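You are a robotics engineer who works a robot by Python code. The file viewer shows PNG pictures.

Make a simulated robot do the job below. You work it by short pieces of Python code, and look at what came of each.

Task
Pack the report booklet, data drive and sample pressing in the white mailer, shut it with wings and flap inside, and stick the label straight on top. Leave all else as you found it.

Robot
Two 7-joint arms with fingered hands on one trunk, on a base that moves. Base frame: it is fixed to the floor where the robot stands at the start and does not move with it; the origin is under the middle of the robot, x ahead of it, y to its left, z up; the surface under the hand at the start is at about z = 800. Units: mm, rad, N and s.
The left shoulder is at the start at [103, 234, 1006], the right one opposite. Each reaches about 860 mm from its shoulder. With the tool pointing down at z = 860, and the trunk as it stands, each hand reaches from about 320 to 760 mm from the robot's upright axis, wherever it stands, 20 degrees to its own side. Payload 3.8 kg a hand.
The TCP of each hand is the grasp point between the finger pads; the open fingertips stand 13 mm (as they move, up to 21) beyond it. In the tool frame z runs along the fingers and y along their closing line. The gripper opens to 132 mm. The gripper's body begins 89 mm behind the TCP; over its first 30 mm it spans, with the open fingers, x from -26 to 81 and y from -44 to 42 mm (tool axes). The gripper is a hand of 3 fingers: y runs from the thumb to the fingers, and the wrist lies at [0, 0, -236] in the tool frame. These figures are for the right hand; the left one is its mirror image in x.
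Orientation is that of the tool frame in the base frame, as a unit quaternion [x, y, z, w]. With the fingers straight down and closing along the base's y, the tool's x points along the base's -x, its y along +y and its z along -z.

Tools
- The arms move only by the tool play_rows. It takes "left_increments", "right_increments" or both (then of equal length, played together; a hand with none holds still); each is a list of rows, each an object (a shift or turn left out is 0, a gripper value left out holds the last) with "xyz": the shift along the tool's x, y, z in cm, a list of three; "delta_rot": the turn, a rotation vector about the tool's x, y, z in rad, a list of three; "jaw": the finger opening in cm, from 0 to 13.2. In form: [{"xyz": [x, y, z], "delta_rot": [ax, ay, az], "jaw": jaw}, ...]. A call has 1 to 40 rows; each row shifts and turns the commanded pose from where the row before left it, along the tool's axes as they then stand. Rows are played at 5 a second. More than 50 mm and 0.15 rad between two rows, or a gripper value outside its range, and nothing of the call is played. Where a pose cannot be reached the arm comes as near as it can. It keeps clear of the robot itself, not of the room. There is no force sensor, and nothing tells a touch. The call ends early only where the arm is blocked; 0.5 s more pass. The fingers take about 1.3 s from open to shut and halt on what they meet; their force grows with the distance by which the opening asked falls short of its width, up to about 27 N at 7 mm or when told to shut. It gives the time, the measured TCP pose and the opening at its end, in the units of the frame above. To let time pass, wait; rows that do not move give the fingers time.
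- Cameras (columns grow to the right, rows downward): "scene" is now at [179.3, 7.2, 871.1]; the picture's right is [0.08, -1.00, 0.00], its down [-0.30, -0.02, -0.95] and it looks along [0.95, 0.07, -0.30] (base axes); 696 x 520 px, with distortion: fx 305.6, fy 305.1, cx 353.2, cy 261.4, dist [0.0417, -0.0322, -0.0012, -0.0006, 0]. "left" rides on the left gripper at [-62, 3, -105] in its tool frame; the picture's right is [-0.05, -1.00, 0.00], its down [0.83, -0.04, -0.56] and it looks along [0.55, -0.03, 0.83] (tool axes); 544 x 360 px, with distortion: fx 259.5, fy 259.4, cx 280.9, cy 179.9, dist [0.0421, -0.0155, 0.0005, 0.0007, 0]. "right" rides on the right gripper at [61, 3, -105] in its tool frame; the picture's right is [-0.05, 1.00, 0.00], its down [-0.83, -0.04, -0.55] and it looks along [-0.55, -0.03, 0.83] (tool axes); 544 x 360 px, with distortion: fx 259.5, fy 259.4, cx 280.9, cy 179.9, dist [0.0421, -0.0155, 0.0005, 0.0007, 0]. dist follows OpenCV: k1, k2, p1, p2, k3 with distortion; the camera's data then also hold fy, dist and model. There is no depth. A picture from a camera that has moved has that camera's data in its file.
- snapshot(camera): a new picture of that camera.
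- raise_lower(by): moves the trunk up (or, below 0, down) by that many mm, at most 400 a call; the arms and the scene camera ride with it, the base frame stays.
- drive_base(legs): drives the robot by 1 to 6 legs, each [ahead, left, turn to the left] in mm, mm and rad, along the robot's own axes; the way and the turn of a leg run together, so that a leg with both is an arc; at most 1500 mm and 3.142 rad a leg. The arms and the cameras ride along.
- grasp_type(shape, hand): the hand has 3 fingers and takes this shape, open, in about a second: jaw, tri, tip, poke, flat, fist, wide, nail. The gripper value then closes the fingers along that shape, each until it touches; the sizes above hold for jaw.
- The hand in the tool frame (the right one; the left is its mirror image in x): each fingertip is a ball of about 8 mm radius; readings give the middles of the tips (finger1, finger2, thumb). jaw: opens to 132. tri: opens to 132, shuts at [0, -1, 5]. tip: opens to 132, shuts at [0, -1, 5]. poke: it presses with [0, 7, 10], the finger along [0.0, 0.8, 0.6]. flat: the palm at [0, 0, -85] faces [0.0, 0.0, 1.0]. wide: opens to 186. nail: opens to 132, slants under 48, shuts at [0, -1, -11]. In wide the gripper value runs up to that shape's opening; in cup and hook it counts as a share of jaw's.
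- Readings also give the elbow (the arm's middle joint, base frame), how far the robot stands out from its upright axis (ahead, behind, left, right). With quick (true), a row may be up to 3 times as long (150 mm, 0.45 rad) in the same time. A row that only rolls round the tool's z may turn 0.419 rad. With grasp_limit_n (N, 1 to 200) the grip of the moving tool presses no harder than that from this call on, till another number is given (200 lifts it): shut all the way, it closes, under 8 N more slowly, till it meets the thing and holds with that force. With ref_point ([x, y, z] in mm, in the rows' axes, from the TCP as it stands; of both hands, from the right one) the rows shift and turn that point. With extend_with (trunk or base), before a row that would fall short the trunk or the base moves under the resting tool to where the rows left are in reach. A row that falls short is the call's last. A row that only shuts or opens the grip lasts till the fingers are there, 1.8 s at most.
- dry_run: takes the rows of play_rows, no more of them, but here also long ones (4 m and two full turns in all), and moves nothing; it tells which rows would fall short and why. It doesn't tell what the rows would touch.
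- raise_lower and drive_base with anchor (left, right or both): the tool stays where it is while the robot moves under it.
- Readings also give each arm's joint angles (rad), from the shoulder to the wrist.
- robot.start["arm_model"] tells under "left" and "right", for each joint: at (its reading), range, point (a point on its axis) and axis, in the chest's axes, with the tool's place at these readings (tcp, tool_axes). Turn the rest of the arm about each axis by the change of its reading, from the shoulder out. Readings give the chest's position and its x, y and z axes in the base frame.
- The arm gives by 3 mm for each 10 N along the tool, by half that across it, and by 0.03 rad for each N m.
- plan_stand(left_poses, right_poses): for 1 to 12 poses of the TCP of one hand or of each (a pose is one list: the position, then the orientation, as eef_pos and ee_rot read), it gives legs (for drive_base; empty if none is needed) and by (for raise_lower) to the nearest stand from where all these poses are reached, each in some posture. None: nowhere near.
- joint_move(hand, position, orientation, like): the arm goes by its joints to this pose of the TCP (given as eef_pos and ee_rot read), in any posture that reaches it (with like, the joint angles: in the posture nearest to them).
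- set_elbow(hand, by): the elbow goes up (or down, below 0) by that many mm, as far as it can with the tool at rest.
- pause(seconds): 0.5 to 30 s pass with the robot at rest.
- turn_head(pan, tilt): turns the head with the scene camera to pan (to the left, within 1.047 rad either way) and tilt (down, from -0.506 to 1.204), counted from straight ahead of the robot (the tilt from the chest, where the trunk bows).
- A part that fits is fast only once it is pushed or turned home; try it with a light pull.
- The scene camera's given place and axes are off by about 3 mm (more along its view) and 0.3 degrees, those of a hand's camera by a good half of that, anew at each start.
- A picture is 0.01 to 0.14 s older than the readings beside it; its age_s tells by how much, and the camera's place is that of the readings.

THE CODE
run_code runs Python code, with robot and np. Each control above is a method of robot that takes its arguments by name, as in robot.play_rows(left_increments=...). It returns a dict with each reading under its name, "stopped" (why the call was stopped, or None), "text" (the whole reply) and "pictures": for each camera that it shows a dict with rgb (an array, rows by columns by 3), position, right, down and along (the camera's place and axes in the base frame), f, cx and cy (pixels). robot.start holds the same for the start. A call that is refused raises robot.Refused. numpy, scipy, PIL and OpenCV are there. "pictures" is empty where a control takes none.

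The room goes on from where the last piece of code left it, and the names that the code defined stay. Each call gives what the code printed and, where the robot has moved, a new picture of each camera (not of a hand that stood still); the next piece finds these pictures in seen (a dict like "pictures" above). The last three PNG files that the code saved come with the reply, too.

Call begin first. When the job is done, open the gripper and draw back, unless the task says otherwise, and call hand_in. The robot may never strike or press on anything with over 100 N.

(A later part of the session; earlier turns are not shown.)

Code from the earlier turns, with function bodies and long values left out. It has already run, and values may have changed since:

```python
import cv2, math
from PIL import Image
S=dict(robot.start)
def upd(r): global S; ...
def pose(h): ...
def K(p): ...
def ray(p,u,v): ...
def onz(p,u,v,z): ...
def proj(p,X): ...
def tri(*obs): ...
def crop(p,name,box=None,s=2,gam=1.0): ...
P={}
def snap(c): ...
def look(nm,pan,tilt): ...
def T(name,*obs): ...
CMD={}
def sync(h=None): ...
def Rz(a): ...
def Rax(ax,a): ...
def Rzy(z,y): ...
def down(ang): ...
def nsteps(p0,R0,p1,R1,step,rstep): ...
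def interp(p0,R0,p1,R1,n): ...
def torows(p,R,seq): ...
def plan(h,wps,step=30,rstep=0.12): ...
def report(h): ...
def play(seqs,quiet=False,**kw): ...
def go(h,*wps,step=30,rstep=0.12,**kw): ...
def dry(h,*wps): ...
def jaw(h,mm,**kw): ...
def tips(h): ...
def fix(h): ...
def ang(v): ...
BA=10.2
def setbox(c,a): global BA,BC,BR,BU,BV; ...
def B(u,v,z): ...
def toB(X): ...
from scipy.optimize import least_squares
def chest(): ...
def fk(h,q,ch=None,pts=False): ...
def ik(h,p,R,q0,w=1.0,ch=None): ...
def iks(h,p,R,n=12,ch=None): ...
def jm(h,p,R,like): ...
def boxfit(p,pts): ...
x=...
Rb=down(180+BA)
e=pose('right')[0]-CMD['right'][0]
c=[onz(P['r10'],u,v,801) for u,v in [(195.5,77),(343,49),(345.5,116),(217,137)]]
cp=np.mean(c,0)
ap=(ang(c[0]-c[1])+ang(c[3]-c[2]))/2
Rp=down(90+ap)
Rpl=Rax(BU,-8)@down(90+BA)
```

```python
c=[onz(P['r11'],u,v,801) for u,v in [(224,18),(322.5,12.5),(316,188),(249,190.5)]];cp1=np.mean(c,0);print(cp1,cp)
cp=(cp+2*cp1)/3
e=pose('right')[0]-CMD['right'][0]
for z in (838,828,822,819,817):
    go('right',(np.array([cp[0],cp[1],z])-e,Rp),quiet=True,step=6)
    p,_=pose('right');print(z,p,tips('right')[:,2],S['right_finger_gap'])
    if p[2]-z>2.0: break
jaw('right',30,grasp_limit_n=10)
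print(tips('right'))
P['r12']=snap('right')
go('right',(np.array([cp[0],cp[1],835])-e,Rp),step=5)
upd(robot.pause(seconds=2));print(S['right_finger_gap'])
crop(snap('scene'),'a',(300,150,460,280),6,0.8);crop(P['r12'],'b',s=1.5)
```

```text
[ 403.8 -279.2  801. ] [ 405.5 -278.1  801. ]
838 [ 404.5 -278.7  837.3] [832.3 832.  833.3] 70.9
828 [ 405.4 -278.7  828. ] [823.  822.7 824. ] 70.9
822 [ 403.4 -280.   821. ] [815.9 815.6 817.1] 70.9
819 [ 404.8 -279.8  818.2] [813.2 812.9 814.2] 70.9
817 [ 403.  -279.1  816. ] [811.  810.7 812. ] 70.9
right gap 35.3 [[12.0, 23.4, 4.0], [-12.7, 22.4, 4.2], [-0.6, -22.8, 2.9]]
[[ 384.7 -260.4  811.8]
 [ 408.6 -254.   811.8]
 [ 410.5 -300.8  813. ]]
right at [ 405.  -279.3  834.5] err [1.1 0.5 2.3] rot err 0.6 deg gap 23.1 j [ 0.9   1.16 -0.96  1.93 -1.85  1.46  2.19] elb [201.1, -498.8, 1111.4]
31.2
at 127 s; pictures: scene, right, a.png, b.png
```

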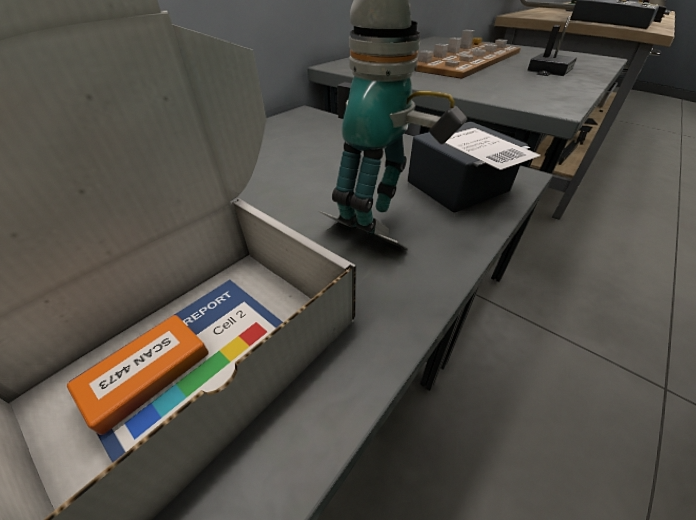

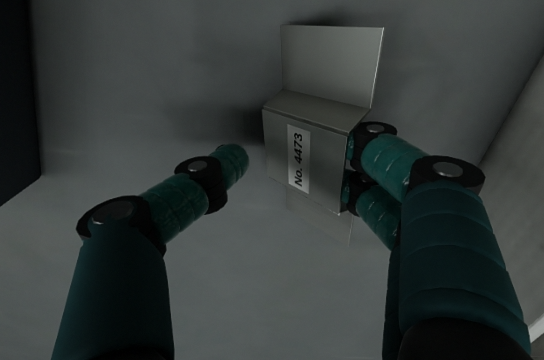

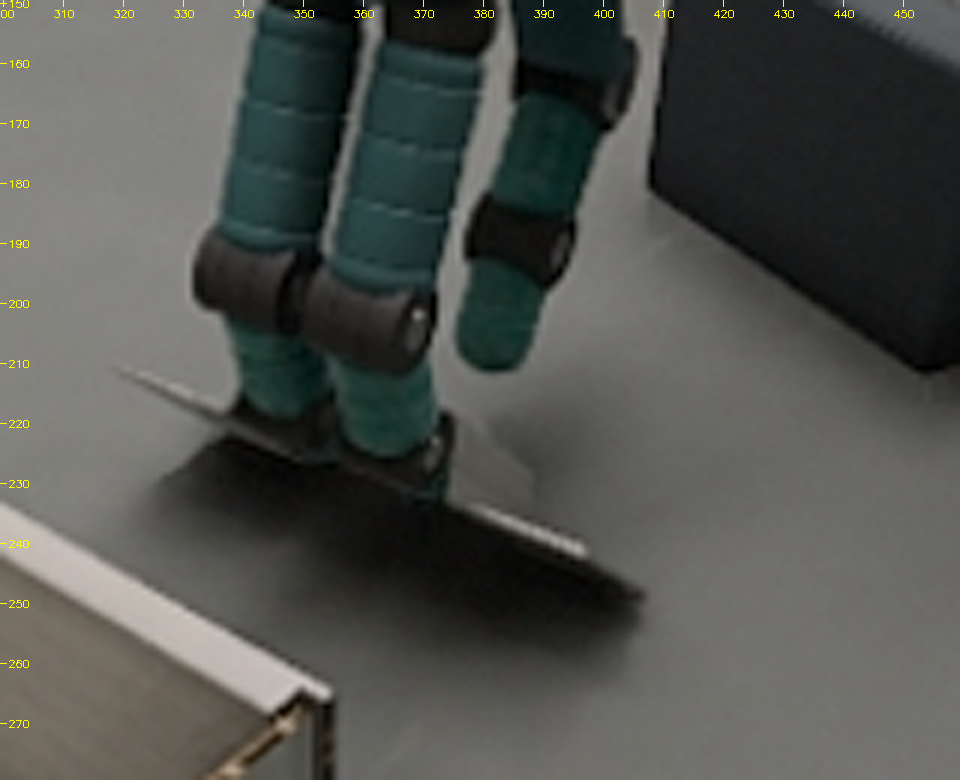

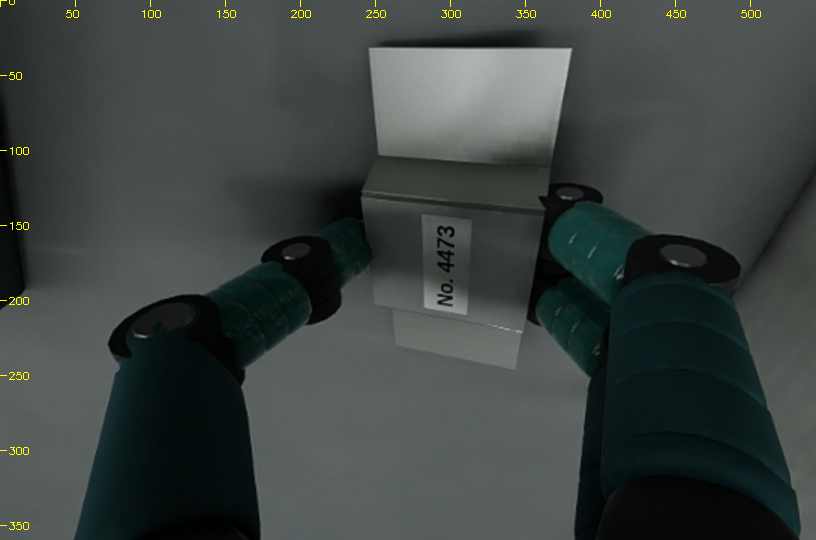

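```python
def at(z): return np.array([cp[0],cp[1],z])-e
play({'right':[(at(833),Rp,40),(at(831),Rp,48),(at(828),Rp,55),(at(825),Rp,62),(at(822),Rp,70),(at(820),Rp,78),(at(819),Rp,86),(at(819),Rp,94)]})
P['r13']=snap('right')
crop(P['r13'],'b',s=1.5)
crop(snap('scene'),'a',(300,150,460,280),6,0.8)
```

```text
right at [ 405.2 -279.4  817.6] err [1.3 0.4 1.4] rot err 0.6 deg gap 89.1 j [ 0.89  1.14 -0.97  1.91 -1.88  1.44  2.18] elb [198.8, -496.7, 1103.3]
at 134 s; pictures: scene, right, b.png, a.png
```

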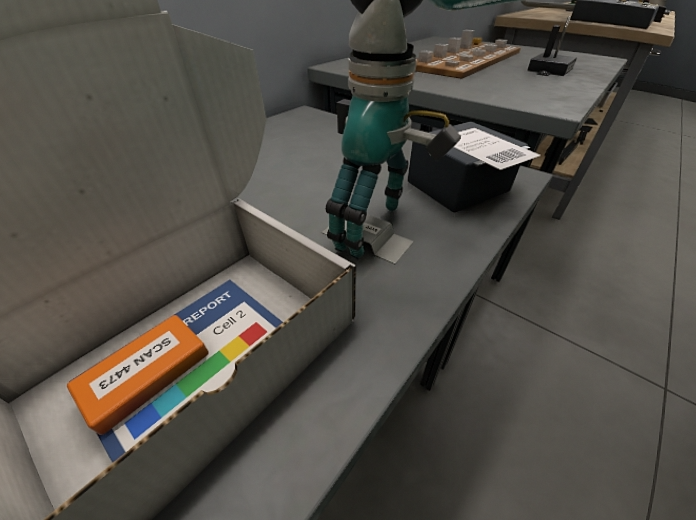

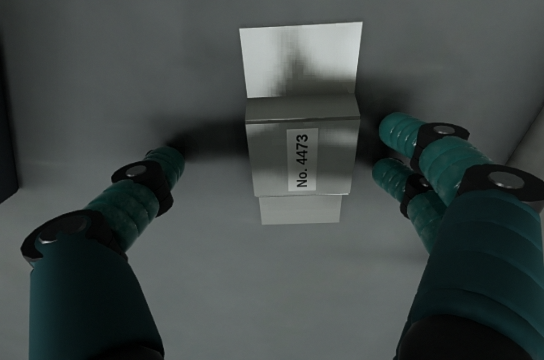

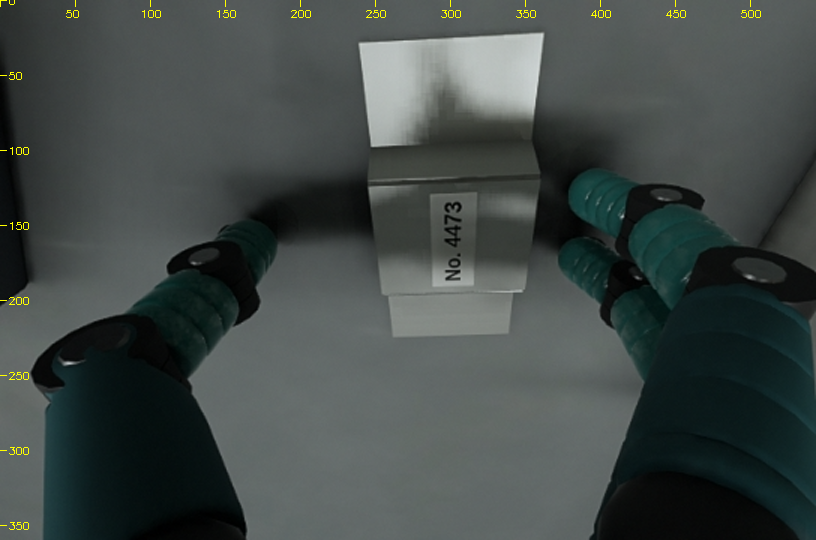

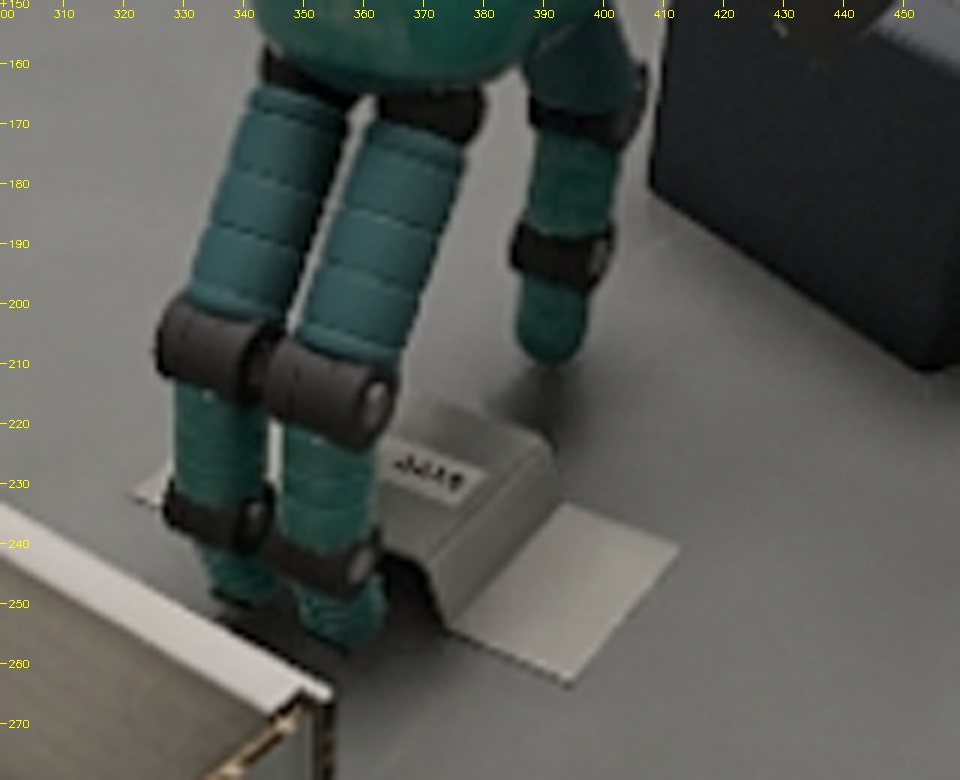

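```python
c=[onz(P['r13'],u,v,801) for u,v in [(239,28.5),(362,22),(339.5,222),(262,224.5)]];cp=np.mean(c,0)
ap=(ang(c[3]-c[0])+ang(c[2]-c[1]))/2;print(cp,ap)
go('right',(at(850),Rp),step=10)
Rp=down(180+ap)
go('right',([cp[0],cp[1],860],Rp,66),rstep=0.14)
go('right',([cp[0],cp[1],845],Rp))
P['r14']=snap('right')
crop(P['r14'],'a',s=2)
```

```text
[ 400.6 -269.4  801. ] 17.0880402228085
right at [ 400.3 -270.   849.8] err [0.2 0.4 2.6] rot err 0.6 deg gap 89.1 j [ 0.93  1.16 -0.94  1.96 -1.83  1.5   2.22] elb [203.1, -492.6, 1113.1]
right at [ 400.  -269.1  862.1] err [-0.6  0.3  2.1] rot err 0.6 deg gap 65.5 j [ 1.01  1.21 -1.02  1.98 -1.78  1.46  0.67] elb [207.9, -499.9, 1138.3]
right at [ 400.  -268.3  847.6] err [-0.6  1.1  2.6] rot err 0.5 deg gap 65.5 j [ 0.99  1.19 -1.03  1.96 -1.81  1.44  0.67] elb [208.2, -497.9, 1127.4]
at 138 s; pictures: scene, right, a.png
```

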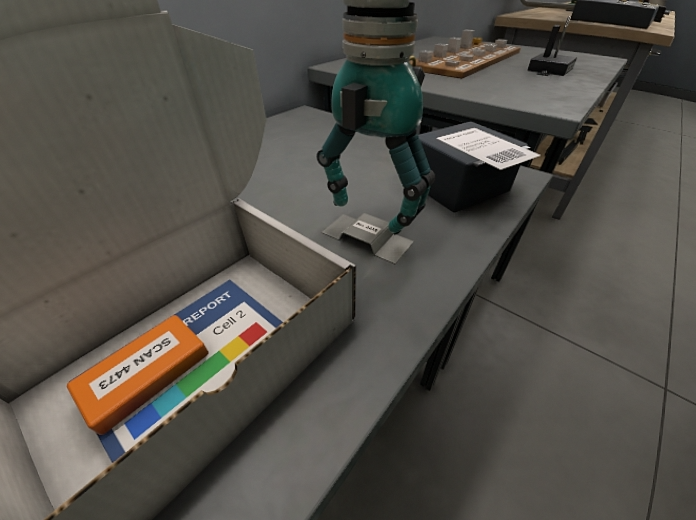

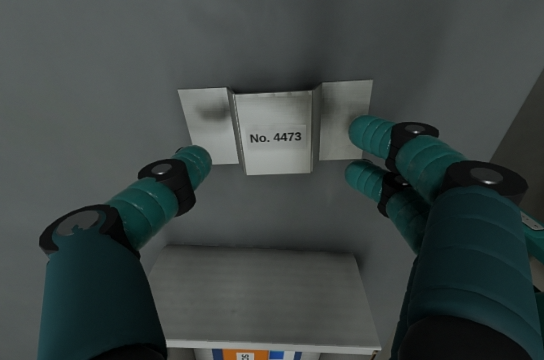

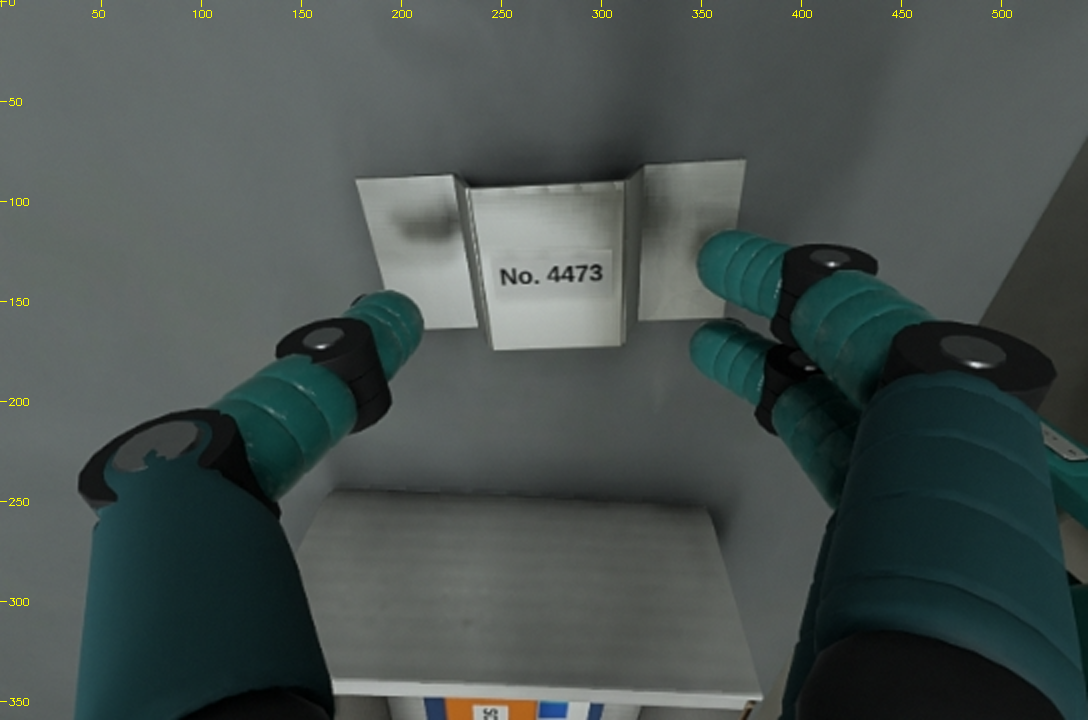

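```python
c=[onz(P['r14'],u,v,801) for u,v in [(177,89),(372,79)]];print(c,(c[0]+c[1])/2+25*np.array([-np.sin(np.radians(ap)),np.cos(np.radians(ap)),0]),cp)
e=pose('right')[0]-CMD['right'][0]
ok=True
for z in (835,826,821,818.5):
    go('right',(at(z),Rp),quiet=True,step=6)
    p,_=pose('right');print(z,p,tips('right')[:,2],S['right_finger_gap'])
    if p[2]-z>2.0: ok=False;break
if ok:
    e=pose('right')[0]-CMD['right'][0]
    go('right',(at(816.7),Rp),quiet=True);print(pose('right')[0],tips('right')[:,2])
    seq=plan('right',[(at(900),Rp),(B(-5,-130,905)-e,Rb),(B(-3,-44,900)-e,Rb),(B(-3,-44,845)-e,Rb)],step=28)
    jaw('right',30,grasp_limit_n=5)
    g0=S['right_finger_gap']
    go('right',(at(828),Rp),step=6)
    g1=S['right_finger_gap']
    if g1>42 and g0-g1<2.5:
        play({'right':seq})
        upd(robot.turn_head(pan=-0.15,tilt=0.8))
```

```text
[array([ 461.9, -277.8,  801. ]), array([ 357. , -309.7,  801. ])] [ 402.1 -269.9  801. ] [ 400.6 -269.4  801. ]
835 [ 400.9 -268.9  835.6] [829.6 830.8 832.4] 65.5
826 [ 401.5 -269.6  826.2] [820.1 821.5 823. ] 65.5
821 [ 400.9 -269.8  818.9] [812.9 814.2 815.7] 65.5
818.5 [ 401.8 -269.7  818.4] [812.4 813.7 815.2] 65.5
[ 399.9 -269.2  816.5] [810.5 811.8 813.3]
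right gap 43.3 [[11.7, 29.1, 5.4], [-12.3, 28.8, 5.4], [0.3, -29.7, 3.0]]
right at [ 399.  -269.3  827.4] err [-1.   0.9  1.9] rot err 0.5 deg gap 42.8 j [ 0.98  1.18 -1.07  1.94 -1.83  1.39  0.67] elb [210.7, -495.6, 1122.1]
right at [370.3 -78.3 845.1] err [-0.6  1.1  2.6] rot err 0.6 deg gap 41.7 j [ 1.18  0.71 -1.17  1.95 -1.92  1.59  1.25] elb [298.1, -371.5, 1085.9]
at 148 s; pictures: scene, right
```

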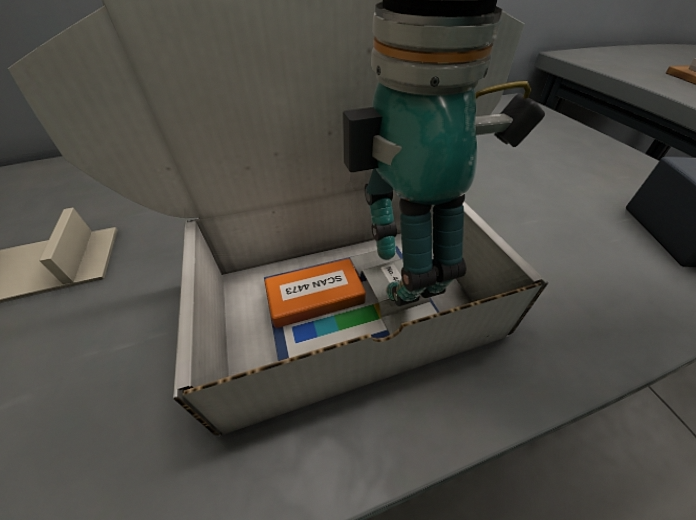

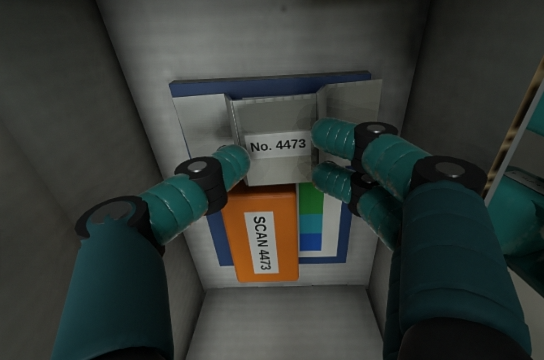

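```python
P['r15']=seen['right']
go('right',(B(-8,-44,930),Rb),step=20)
P['r16']=snap('right')
go('right',(B(-20,-280,960),Rb),step=30)
p=look('sk',0,0.8)
crop(p,'a',(200,150,640,440),2.5,0.8);crop(P['r16'],'b',s=2)
```

```text
right at [365.9 -79.  935.3] err [-0.7  0.4  5.3] rot err 0.6 deg gap 29.6 j [ 1.32  0.76 -1.06  2.04 -1.72  1.71  1.31] elb [312.3, -372.9, 1131.8]
right at [ 394.7 -316.4  963.1] err [-0.6 -2.4  3.1] rot err 0.5 deg gap 29.6 j [ 1.07  1.41 -0.86  2.02 -1.55  1.58  0.68] elb [176.1, -523.3, 1196.4]
at 153 s; pictures: scene, right, a.png, b.png
```

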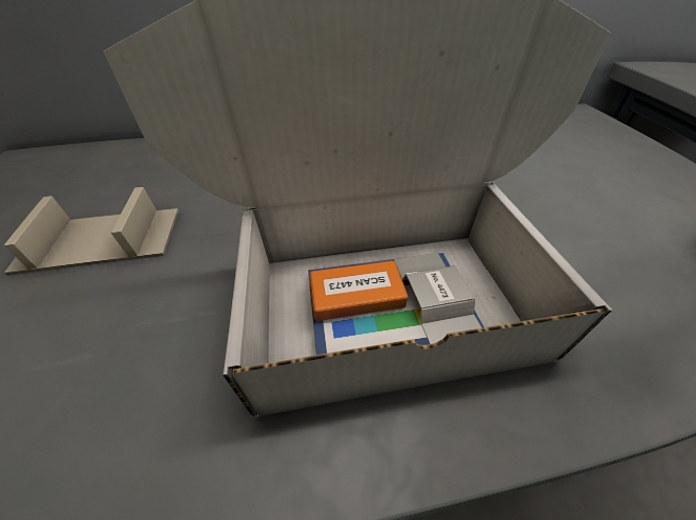

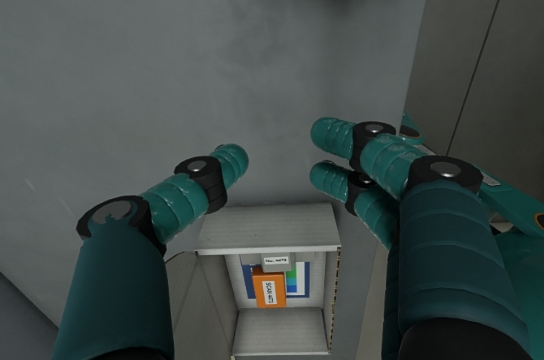

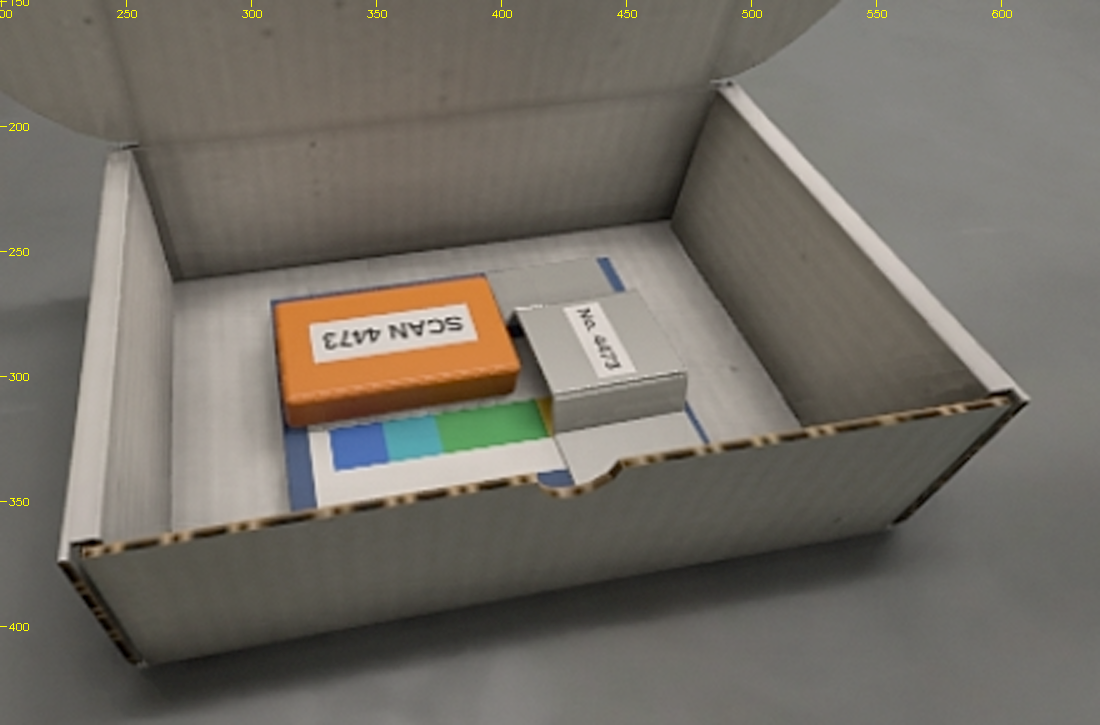

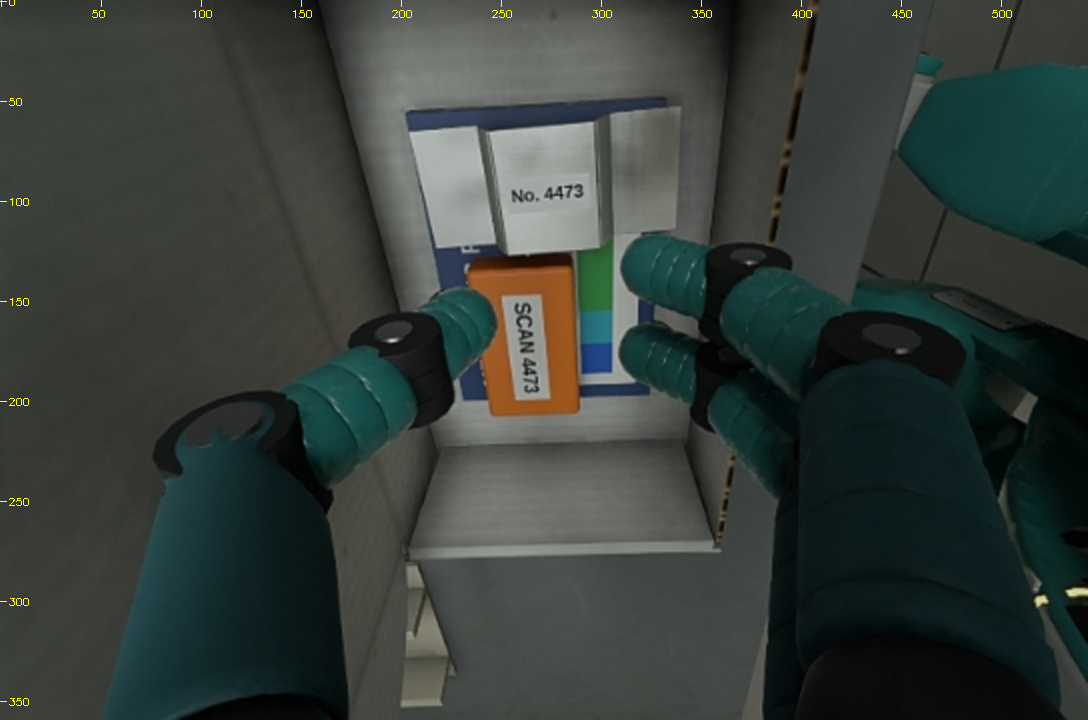

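```python
sync()
p=look('sl',-0.05,0.35)
crop(p,'a',(120,100,340,440),3,0.8);crop(p,'b',(420,100,620,420),3,0.8)
print(p['position'],toB(p['position']))
```

```text
[ 201.2   -4.6 1083.9] [-158.1   58.1 1083.9]
at 154 s; pictures: scene, a.png, b.png
```

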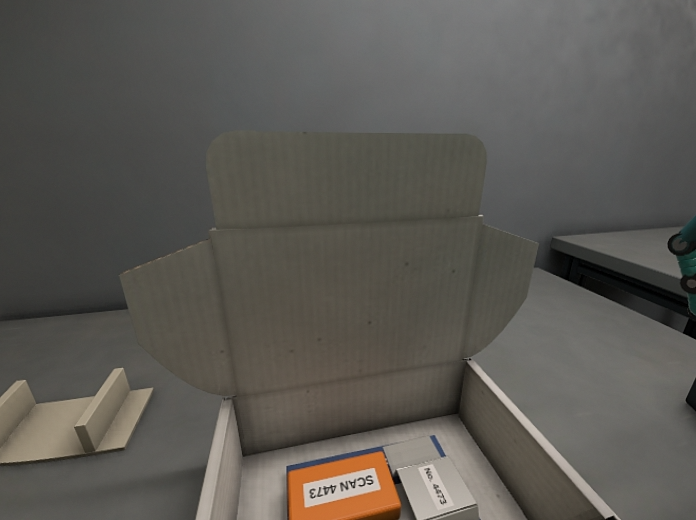

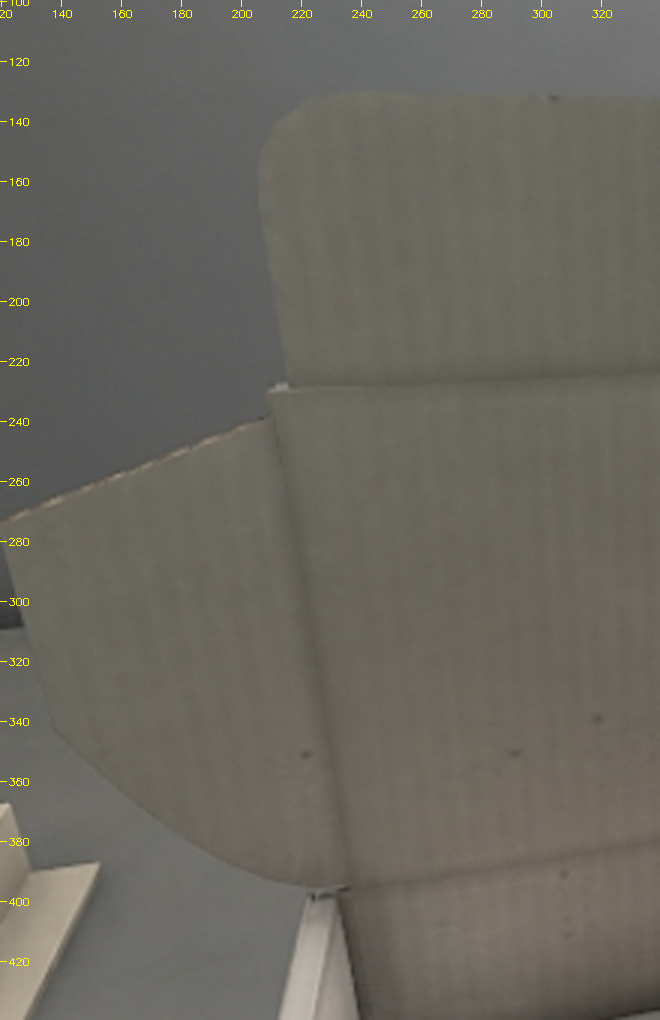

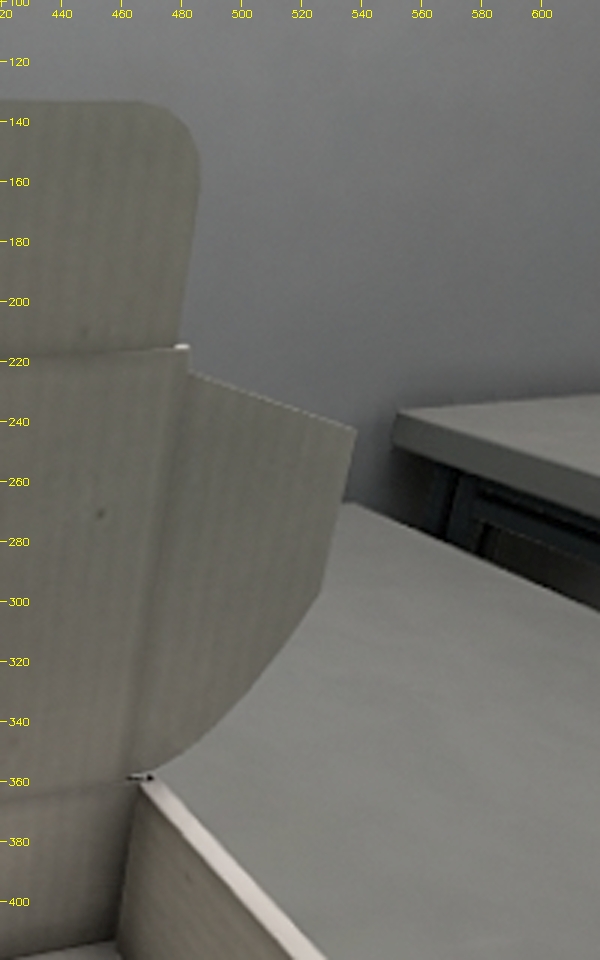

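```python
def onplane(p,u,v,X0,n):
    o,d=ray(p,u,v);return o+d*((X0-o)@n)/(d@n)
def TB(name,*obs):
    X,e=tri(*[(P[n],u,v) for n,u,v in obs]); print(name,toB(X),e); return toB(X)
TB('wingL tip',('sl',119,274),('sk',104,50))
TB('wingR tip',('sl',538,243),('sk',610,32),('sj',253,47),('sg',294,82))
TB('lidR',('sl',482,215.5),('sj',167,12),('sg',222,27))
for nm,u,v in [('hingeL',235,395.5),('hingeR',462,359.5),('lidL',209,230),('lidR',482,215.5),('wl root',210,238),('wl tip',119,274),('wl 2',137,343),('wl 3',165,367),('wl 4',190,385),('wl5',210,393),('wr root',482.5,223.5),('wr tip',538,243),('wr 2',526,298),('wr3',503,328),('wr4',485,347),('flap L root',215,227),('flap L',205.5,160),('flap top L',238,130),('flap top R',466,133),('flap R',486,155),('flapRroot',478,214)]:
    print(nm,toB(onplane(P['sl'],u,v,B(77.5,0,0),BU)))
```

```text
wingL tip [ 77.1 175.4 999.4] [0.2, 0.2]
wingR tip [  77.3 -175.   999.5] [0.4, 0.5, 0.8, 0.7]
lidR [  78.5 -111.6 1028.1] [0.3, 0.4, 0.2]
hingeL [ 77.5 113.3 875.8]
hingeR [  77.5 -112.   875.8]
lidL [  77.5  112.3 1028.1]
lidR [  77.5 -110.7 1028.6]
wl root [  77.5  112.5 1022.1]
wl tip [ 77.5 175.8 999.2]
wl 2 [ 77.5 176.9 941.3]
wl 3 [ 77.5 162.1 915.9]
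wl 4 [ 77.5 147.1 894.4]
wl5 [ 77.5 133.  882.8]
wr root [  77.5 -112.4 1021.4]
wr tip [  77.5 -174.9  999.1]
wr 2 [  77.5 -174.9  940.8]
wr3 [  77.5 -154.7  908.2]
wr4 [  77.5 -137.1  887.5]
flap L root [  77.5  107.9 1030.1]
flap L [  77.5  106.9 1076.2]
flap top L [  77.5   83.8 1095.1]
flap top R [  77.5  -85.5 1094.9]
flap R [  77.5 -105.9 1078.6]
flapRroot [  77.5 -106.6 1030.2]
at 154 s; pictures: none, as the robot has not moved
```

```python
ZU=np.array([0,0,1.])
HU,HZ=79.0,874.0
def lidax(phi):
    f=np.radians(phi);d=-BU*np.cos(f)+ZU*np.sin(f);m=-BU*np.sin(f)-ZU*np.cos(f);return d,m
def L(phi,s,v,n=0):
    d,m=lidax(phi);return B(HU,v,HZ)+s*d+n*m
SG={'left':1,'right':-1}
def handR(h,tilt):
    sg=SG[h];t=np.radians(tilt)
    return Rzy(-sg*BV*np.sin(t)-ZU*np.cos(t),sg*BV)
def wingtcp(h,phi,a,s,w,R,gap=0):
    sg=SG[h];d,m=lidax(phi);A=np.radians(a)
    e=sg*BV*np.cos(A)+m*np.sin(A);f=-sg*BV*np.sin(A)+m*np.cos(A)
    b=np.array(S[h+'_fingertips'])@R.T
    return L(phi,s,sg*111.5)+w*e-f*(9.5+gap+(b@f).max())-e*(b@e).mean()
upd(robot.play_rows(left_increments=[{'jaw':0}],right_increments=[{'jaw':0}],grasp_limit_n=10))
print(S['left_fingertips'],S['right_fingertips'])
sync()
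for h in SG:
    R=handR(h,45)
    dry(h,(B(60,SG[h]*270,1020),R),(B(112,SG[h]*230,985),R),*[(wingtcp(h,90,a,100,42,R),R) for a in (0,45,90,125)])
    print([toB(wingtcp(h,90,a,100,42,R)) for a in (0,45,90,125)])
```

```text
[[-11.8, 1.7, 3.7], [12.4, 0.7, 3.5], [0.1, -4.4, 2.6]] [[12.2, 2.1, 3.7], [-12.2, 2.1, 4.3], [-0.1, -3.7, 3.2]]
DRY left every row is in reach
left fingertips at the last pose, as now bent (base frame): [[397.0, 73.0, 970.0], [374.0, 68.0, 970.0], [386.0, 67.0, 975.0]]
[array([100.9, 156.3, 974. ]), array([ 61.9, 156.4, 974. ]), array([ 37.2, 125.9, 974. ]), array([ 36.1, 102.7, 974. ])]
DRY right every row is in reach
right fingertips at the last pose, as now bent (base frame): [[432.0, -124.0, 969.0], [408.0, -128.0, 969.0], [419.0, -122.0, 974.0]]
[array([ 100.7, -156. ,  974. ]), array([  61.7, -156. ,  974. ]), array([  37. , -125.9,  974. ]), array([  35.8, -102.5,  974. ])]
at 159 s; pictures: scene, right, left
```

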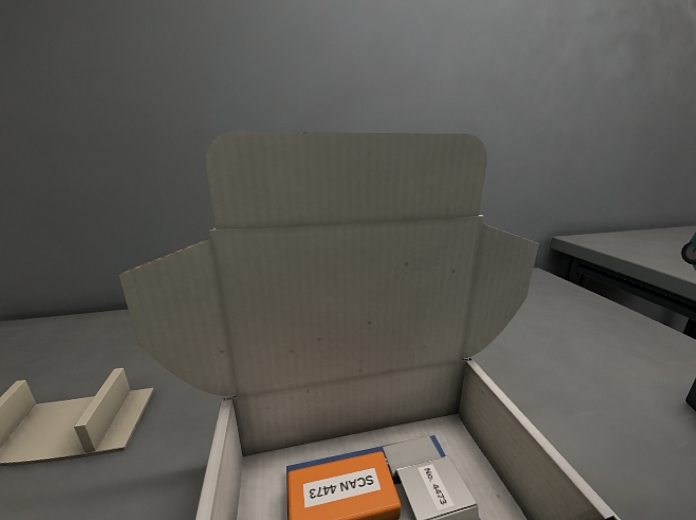

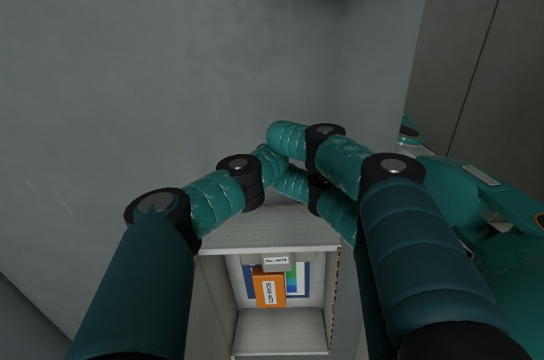

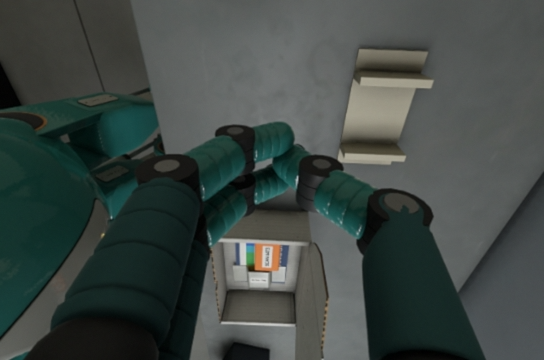

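```python
def go2(wl,wr,step=30,rstep=0.12,**kw):
    seqs={'left':[],'right':[]};cur={h:CMD[h] for h in SG}
    for a,b in zip(wl,wr):
        tg={'left':a,'right':b}
        tg={h:(np.array(t[0],float) if t[0] is not None else cur[h][0],t[1] if t[1] is not None else cur[h][1]) for h,t in tg.items()}
        n=max(nsteps(*cur[h],*tg[h],step,rstep) for h in SG)
        for h in SG: seqs[h]+=interp(*cur[h],*tg[h],n);cur[h]=tg[h]
    return play(seqs,**kw)
def fix2():
    t={h:CMD[h] for h in SG};sync();return play({h:[t[h]] for h in SG})
RW={h:handR(h,45) for h in SG}
go2(*[[(B(60,SG[h]*280,1020),RW[h]),(B(115,SG[h]*235,990),RW[h]),(wingtcp(h,90,0,100,42,RW[h],12),RW[h])] for h in SG])
fix2()
```

```text
left at [451.9 137.8 973.9] err [ 0.6 -0.9 -0.1] rot err 0.3 deg gap 0.0 j [ 0.74  0.97 -0.41  1.89 -1.49  1.28 -0.63] elb [197.1, 474.3, 1048.8]
right at [ 505.6 -167.5  972.5] err [ 0.9  1.5 -1.5] rot err 0.2 deg gap 0.0 j [ 1.06  0.95 -0.7   1.35 -1.15  1.46 -1.24] elb [258.5, -445.8, 1105.7]
left at [451.9 138.2 974.5] err [ 0.6 -0.5  0.5] rot err 0.6 deg gap 0.0 j [ 0.73  0.97 -0.4   1.88 -1.48  1.28 -0.65] elb [196.2, 474.7, 1049.9]
right at [ 502.9 -168.3  974.8] err [-1.8  0.7  0.8] rot err 0.2 deg gap 0.0 j [ 1.06  0.96 -0.7   1.35 -1.15  1.46 -1.24] elb [257.5, -447.7, 1107.4]
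at 165 s; pictures: scene, right, left
```

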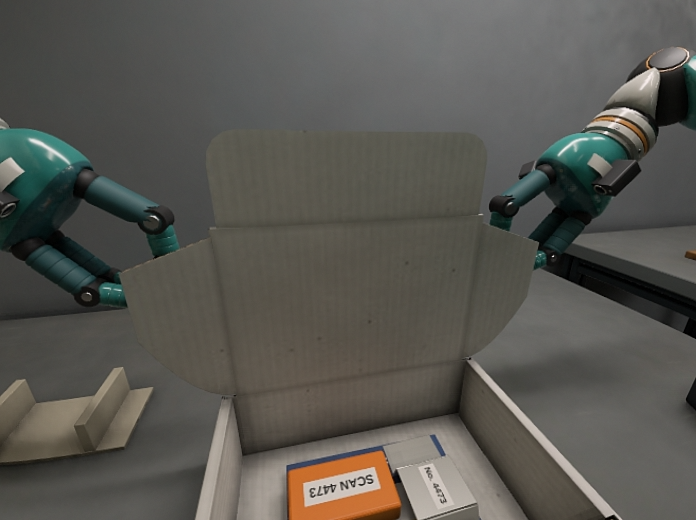

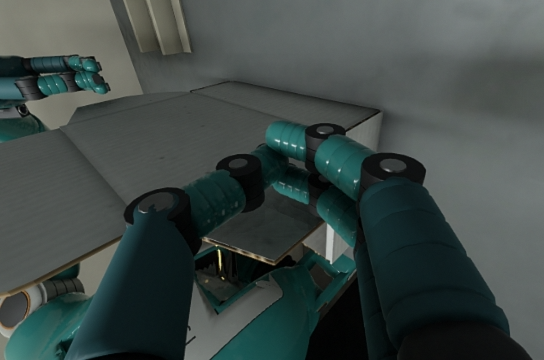

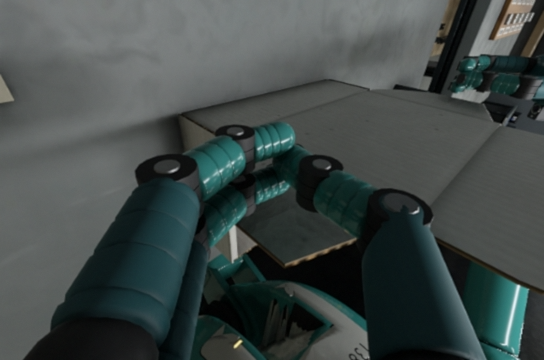

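```python
def fold(phis,As,s=100,w=42):
    return play({h:[(wingtcp(h,f,a,s,w,RW[h]),RW[h]) for f,a in zip(phis,As)] for h in SG})
As=[-8,0,7,15,22,30,37,45];fold([90]*len(As),As)
```

```text
left at [401.2 131.9 973.1] err [ 0.2  1.9 -0.9] rot err 0.6 deg gap 0.0 j [ 0.62  1.01 -0.36  2.08 -1.51  1.24 -0.54] elb [166.4, 491.6, 1046.6]
right at [ 453.6 -177.7  974.9] err [-0.9  0.1  0.9] rot err 0.3 deg gap 0.0 j [ 0.94  1.08 -0.65  1.59 -1.12  1.4  -1.16] elb [221.6, -480.0, 1104.7]
at 167 s; pictures: scene, right, left
```

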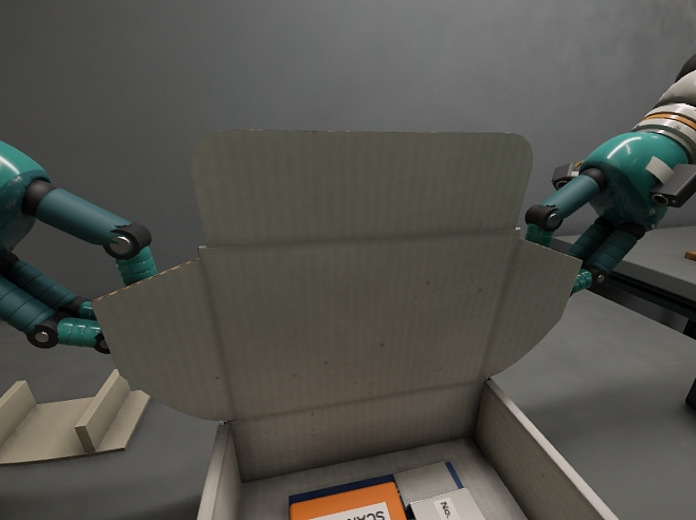

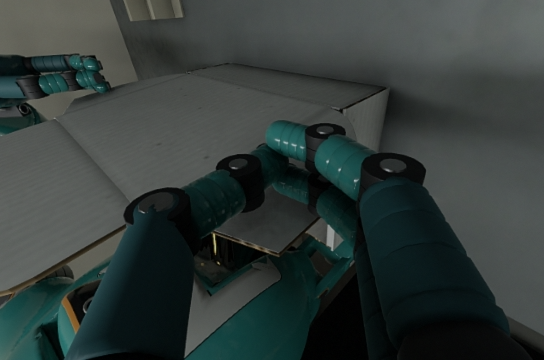

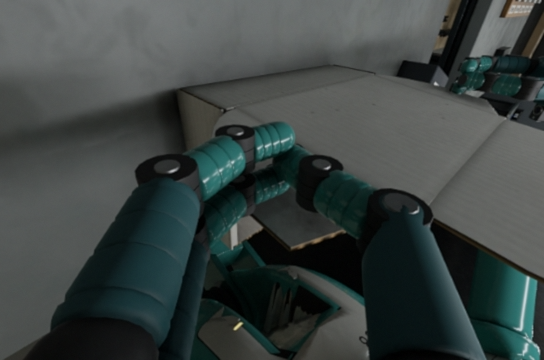

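```python
P['sm']=seen['scene'];P['l10']=seen['left'];P['r17']=seen['right']
p=look('sn',0,0.85)
crop(p,'a',s=1.6,gam=0.8)
crop(P['sm'],'b',(70,110,620,470),2,0.8)
```

```text
at 168 s; pictures: scene, a.png, b.png
```

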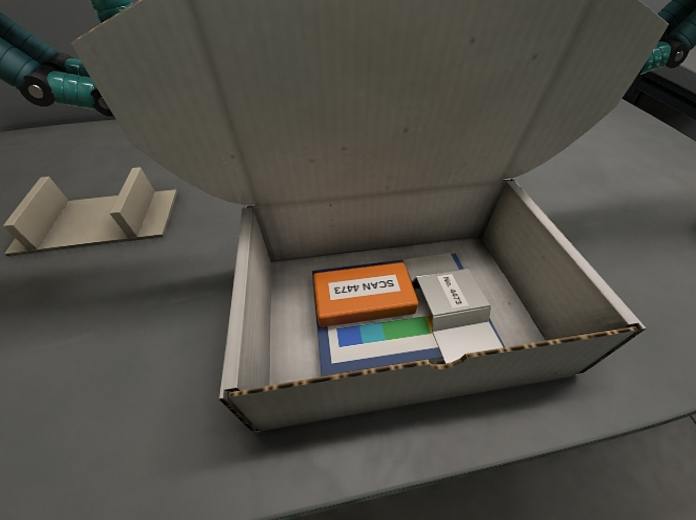

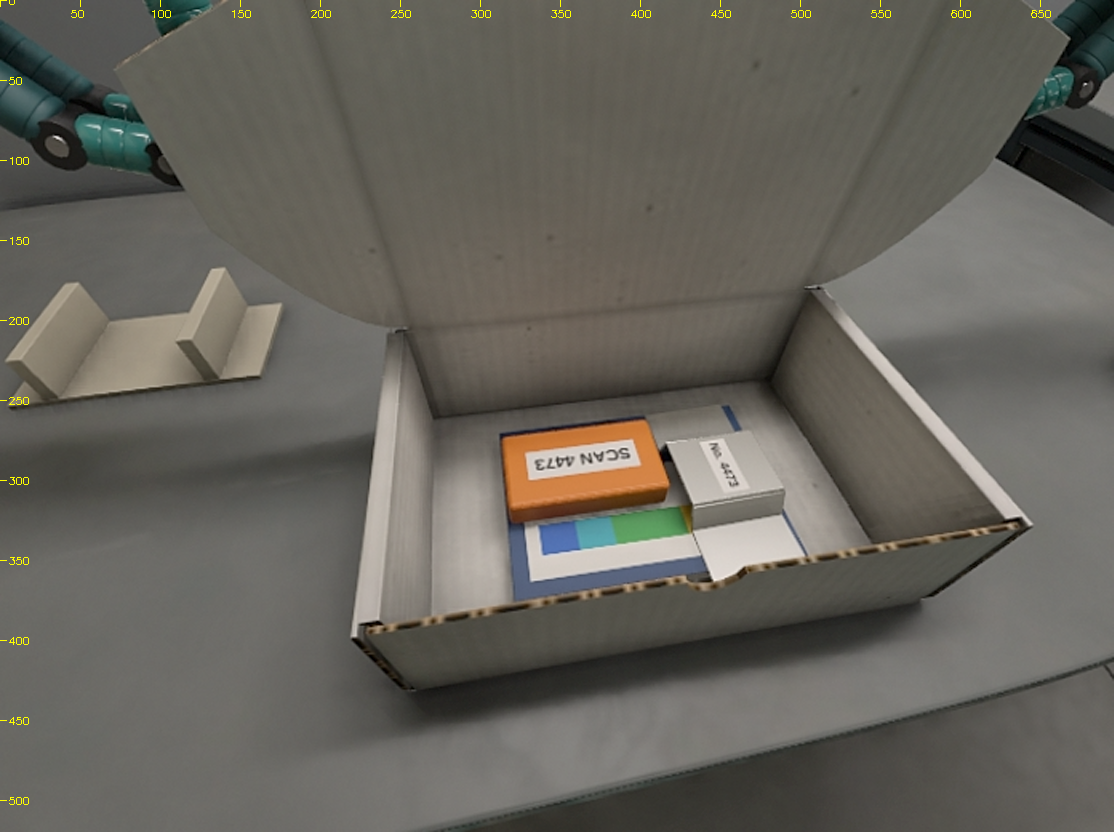

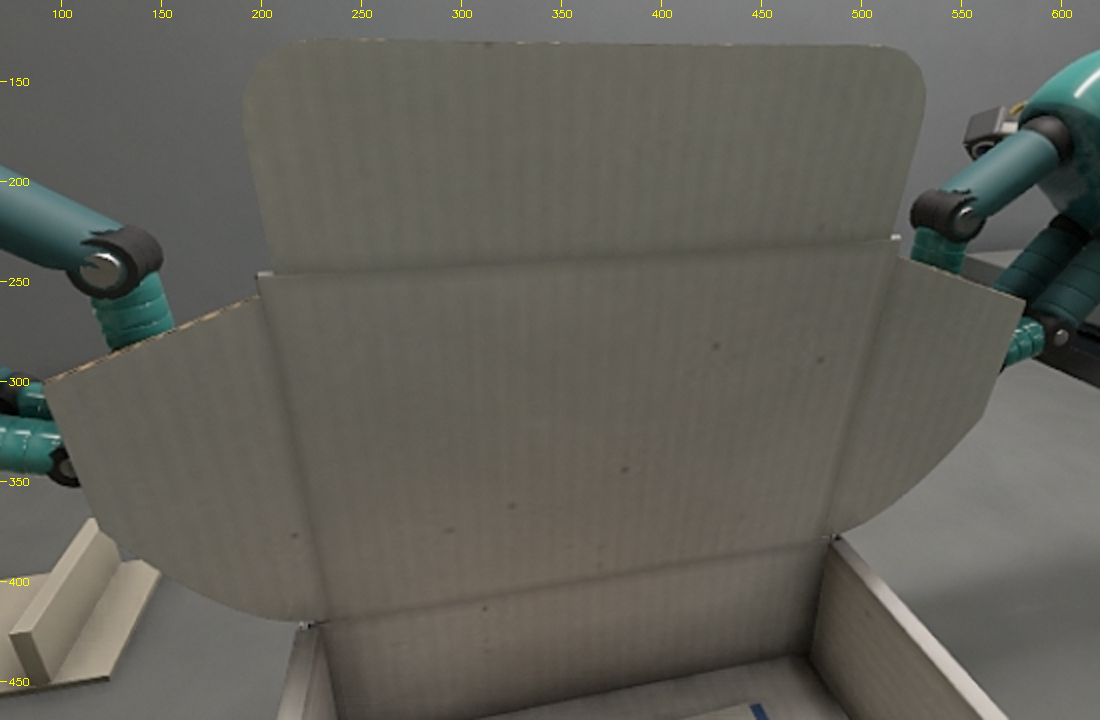

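```python
def model(x):
    cx,cy,a,phi,aL,aR,fb=x;R=Rz(a);U,V=R[:,0],R[:,1];C=np.array([cx,cy,0.])
    b=lambda u,v,z:C+R@np.array([u,v,z],float)
    f=np.radians(phi);d=-U*np.cos(f)+ZU*np.sin(f);m=-U*np.sin(f)-ZU*np.cos(f)
    l=lambda s,v,n=0:b(78.5,v,873.7)+s*d+n*m
    M={'FLout':b(-81.3,124.8,873.5),'FRout':b(-80.5,-126,873.5),'BLin':b(76.7,116.7,873.5),'BRin':b(77.4,-116.6,873.5),'flBL':b(77.1,115.2,803),'flBR':b(76.2,-116.9,803),'FLb':b(-81.6,122,800),'FRb':b(-79.7,-124.6,800),
       'BLout':b(78,125,873.5),'BRout':b(78,-125,873.5),'BLb':b(79,124.5,800),'BRb':b(79,-124.5,800),'FLin':b(-77.3,115.7,873.5),'FRin':b(-77,-115.8,873.5),
       'lidL':l(154.6,111.8),'lidR':l(154.6,-111.5),'hL':l(0,111.5),'hR':l(0,-111.5)}
    for nm,sg,A in(('L',1,aL),('R',-1,aR)):
        A=np.radians(A)
        for k,(s,w) in {'0':(148,0),'tip':(125.6,63.7),'2':(67.3,63.7),'3':(38,46),'4':(17,30),'5':(8,19),'6':(2,0)}.items():
            M['w'+nm+k]=l(s,sg*(111.5+w*np.cos(A)),1+w*np.sin(A))
    F=np.radians(fb)
    for nm,sg in(('L',1),('R',-1)):
        for k,(t,v) in {'0':(0,107),'1':(48,107),'2':(66,85)}.items(): M['f'+nm+k]=l(155.5+t*np.cos(F),sg*v,1+t*np.sin(F))
    return M
EDG=[('FLout','FRout'),('FLout','BLout'),('FRout','BRout'),('FLin','BLin'),('FRin','BRin'),('FLout','FLb'),('FRout','FRb'),('FLb','FRb'),('FLb','BLb'),('FRb','BRb'),('BLb','BLout'),('BRb','BRout'),('hL','lidL'),('hR','lidR'),('lidL','lidR'),('hL','hR'),('fL0','fL1'),('fL1','fL2'),('fL2','fR2'),('fR2','fR1'),('fR1','fR0')]
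for nm in 'LR':
    ks=['0','tip','2','3','4','5','6'];EDG+=[('w'+nm+a,'w'+nm+b) for a,b in zip(ks,ks[1:])]
XS=np.array([BC[0],BC[1],BA,90,0,0,0.])
def fit(obs,free=range(7),x0=None):
    global XS
    x0=np.array(XS if x0 is None else x0,float);free=list(free)
    def f(y):
        x=x0.copy();x[free]=y;M=model(x)
        return np.concatenate([proj(P[n],M[k])[0]-np.array(uv) for n,dd in obs.items() for k,uv in dd.items()]+[0.01*(y-x0[free])])
    s=least_squares(f,x0[free]);x=x0.copy();x[free]=s.x;XS=x;setbox(x[:2],x[2])
    print('cx,cy,yaw,phi,wL,wR,flap',x,'max res px %.1f'%np.abs(s.fun).max());return x
def over(p,name,x=None,s=1.6,box=None,gam=0.8):
    M=model(XS if x is None else x);q=dict(p);H,Wd=p['rgb'].shape[:2]
    x0,y0,x1,y1=box or (0,0,Wd,H)
    crop(p,name,box,s,gam);im=np.array(Image.open(name+'.png'))
    for a,b in EDG:
        X=M[a]+np.linspace(0,1,14)[:,None]*(M[b]-M[a])
        C=X-p['position'];dz=C@p['along'];okk=dz>0.45*np.linalg.norm(C,axis=1)
        for u,v in proj(p,X)[okk]: cv2.circle(im,(int((u-x0+.5)*s),int((v-y0+.5)*s)),1,(255,0,0),-1)
    Image.fromarray(im).save(name+'.png')
fit({'sn':{'FLout':(219.5,398),'FRout':(645,328),'BLin':(253,207),'BRin':(505,181),'flBL':(271,261),'flBR':(482,238),'FLb':(256,431),'FRb':(578,374),'wLtip':(72,42),'wRtip':(668,24)},
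     'sm':{'lidL':(198,247),'lidR':(519,228.5),'wLtip':(91,301),'wRtip':(582,260),'fL2':(225,129),'fR2':(508,132)}})
over(P['sm'],'a');over(P['l10'],'b',s=2)
print([onz(P['sn'],u,v,800) for u,v in [(270,519),(480,472),(695,410)]],[toB(onz(P['sn'],u,v,800)) for u,v in [(270,519),(480,472),(695,410)]])
```

```text
cx,cy,yaw,phi,wL,wR,flap [339.4 -40.    9.2  84.6   2.7   3.5  -1.2] max res px 2.9
[array([192.9,  49.7, 800. ]), array([216.3, -82.4, 800. ]), array([ 251.1, -254. ,  800. ])] [array([-130.3,  112. ,  800. ]), array([-128.3,  -22.2,  800. ]), array([-121.4, -197.2,  800. ])]
at 168 s; pictures: a.png, b.png
```

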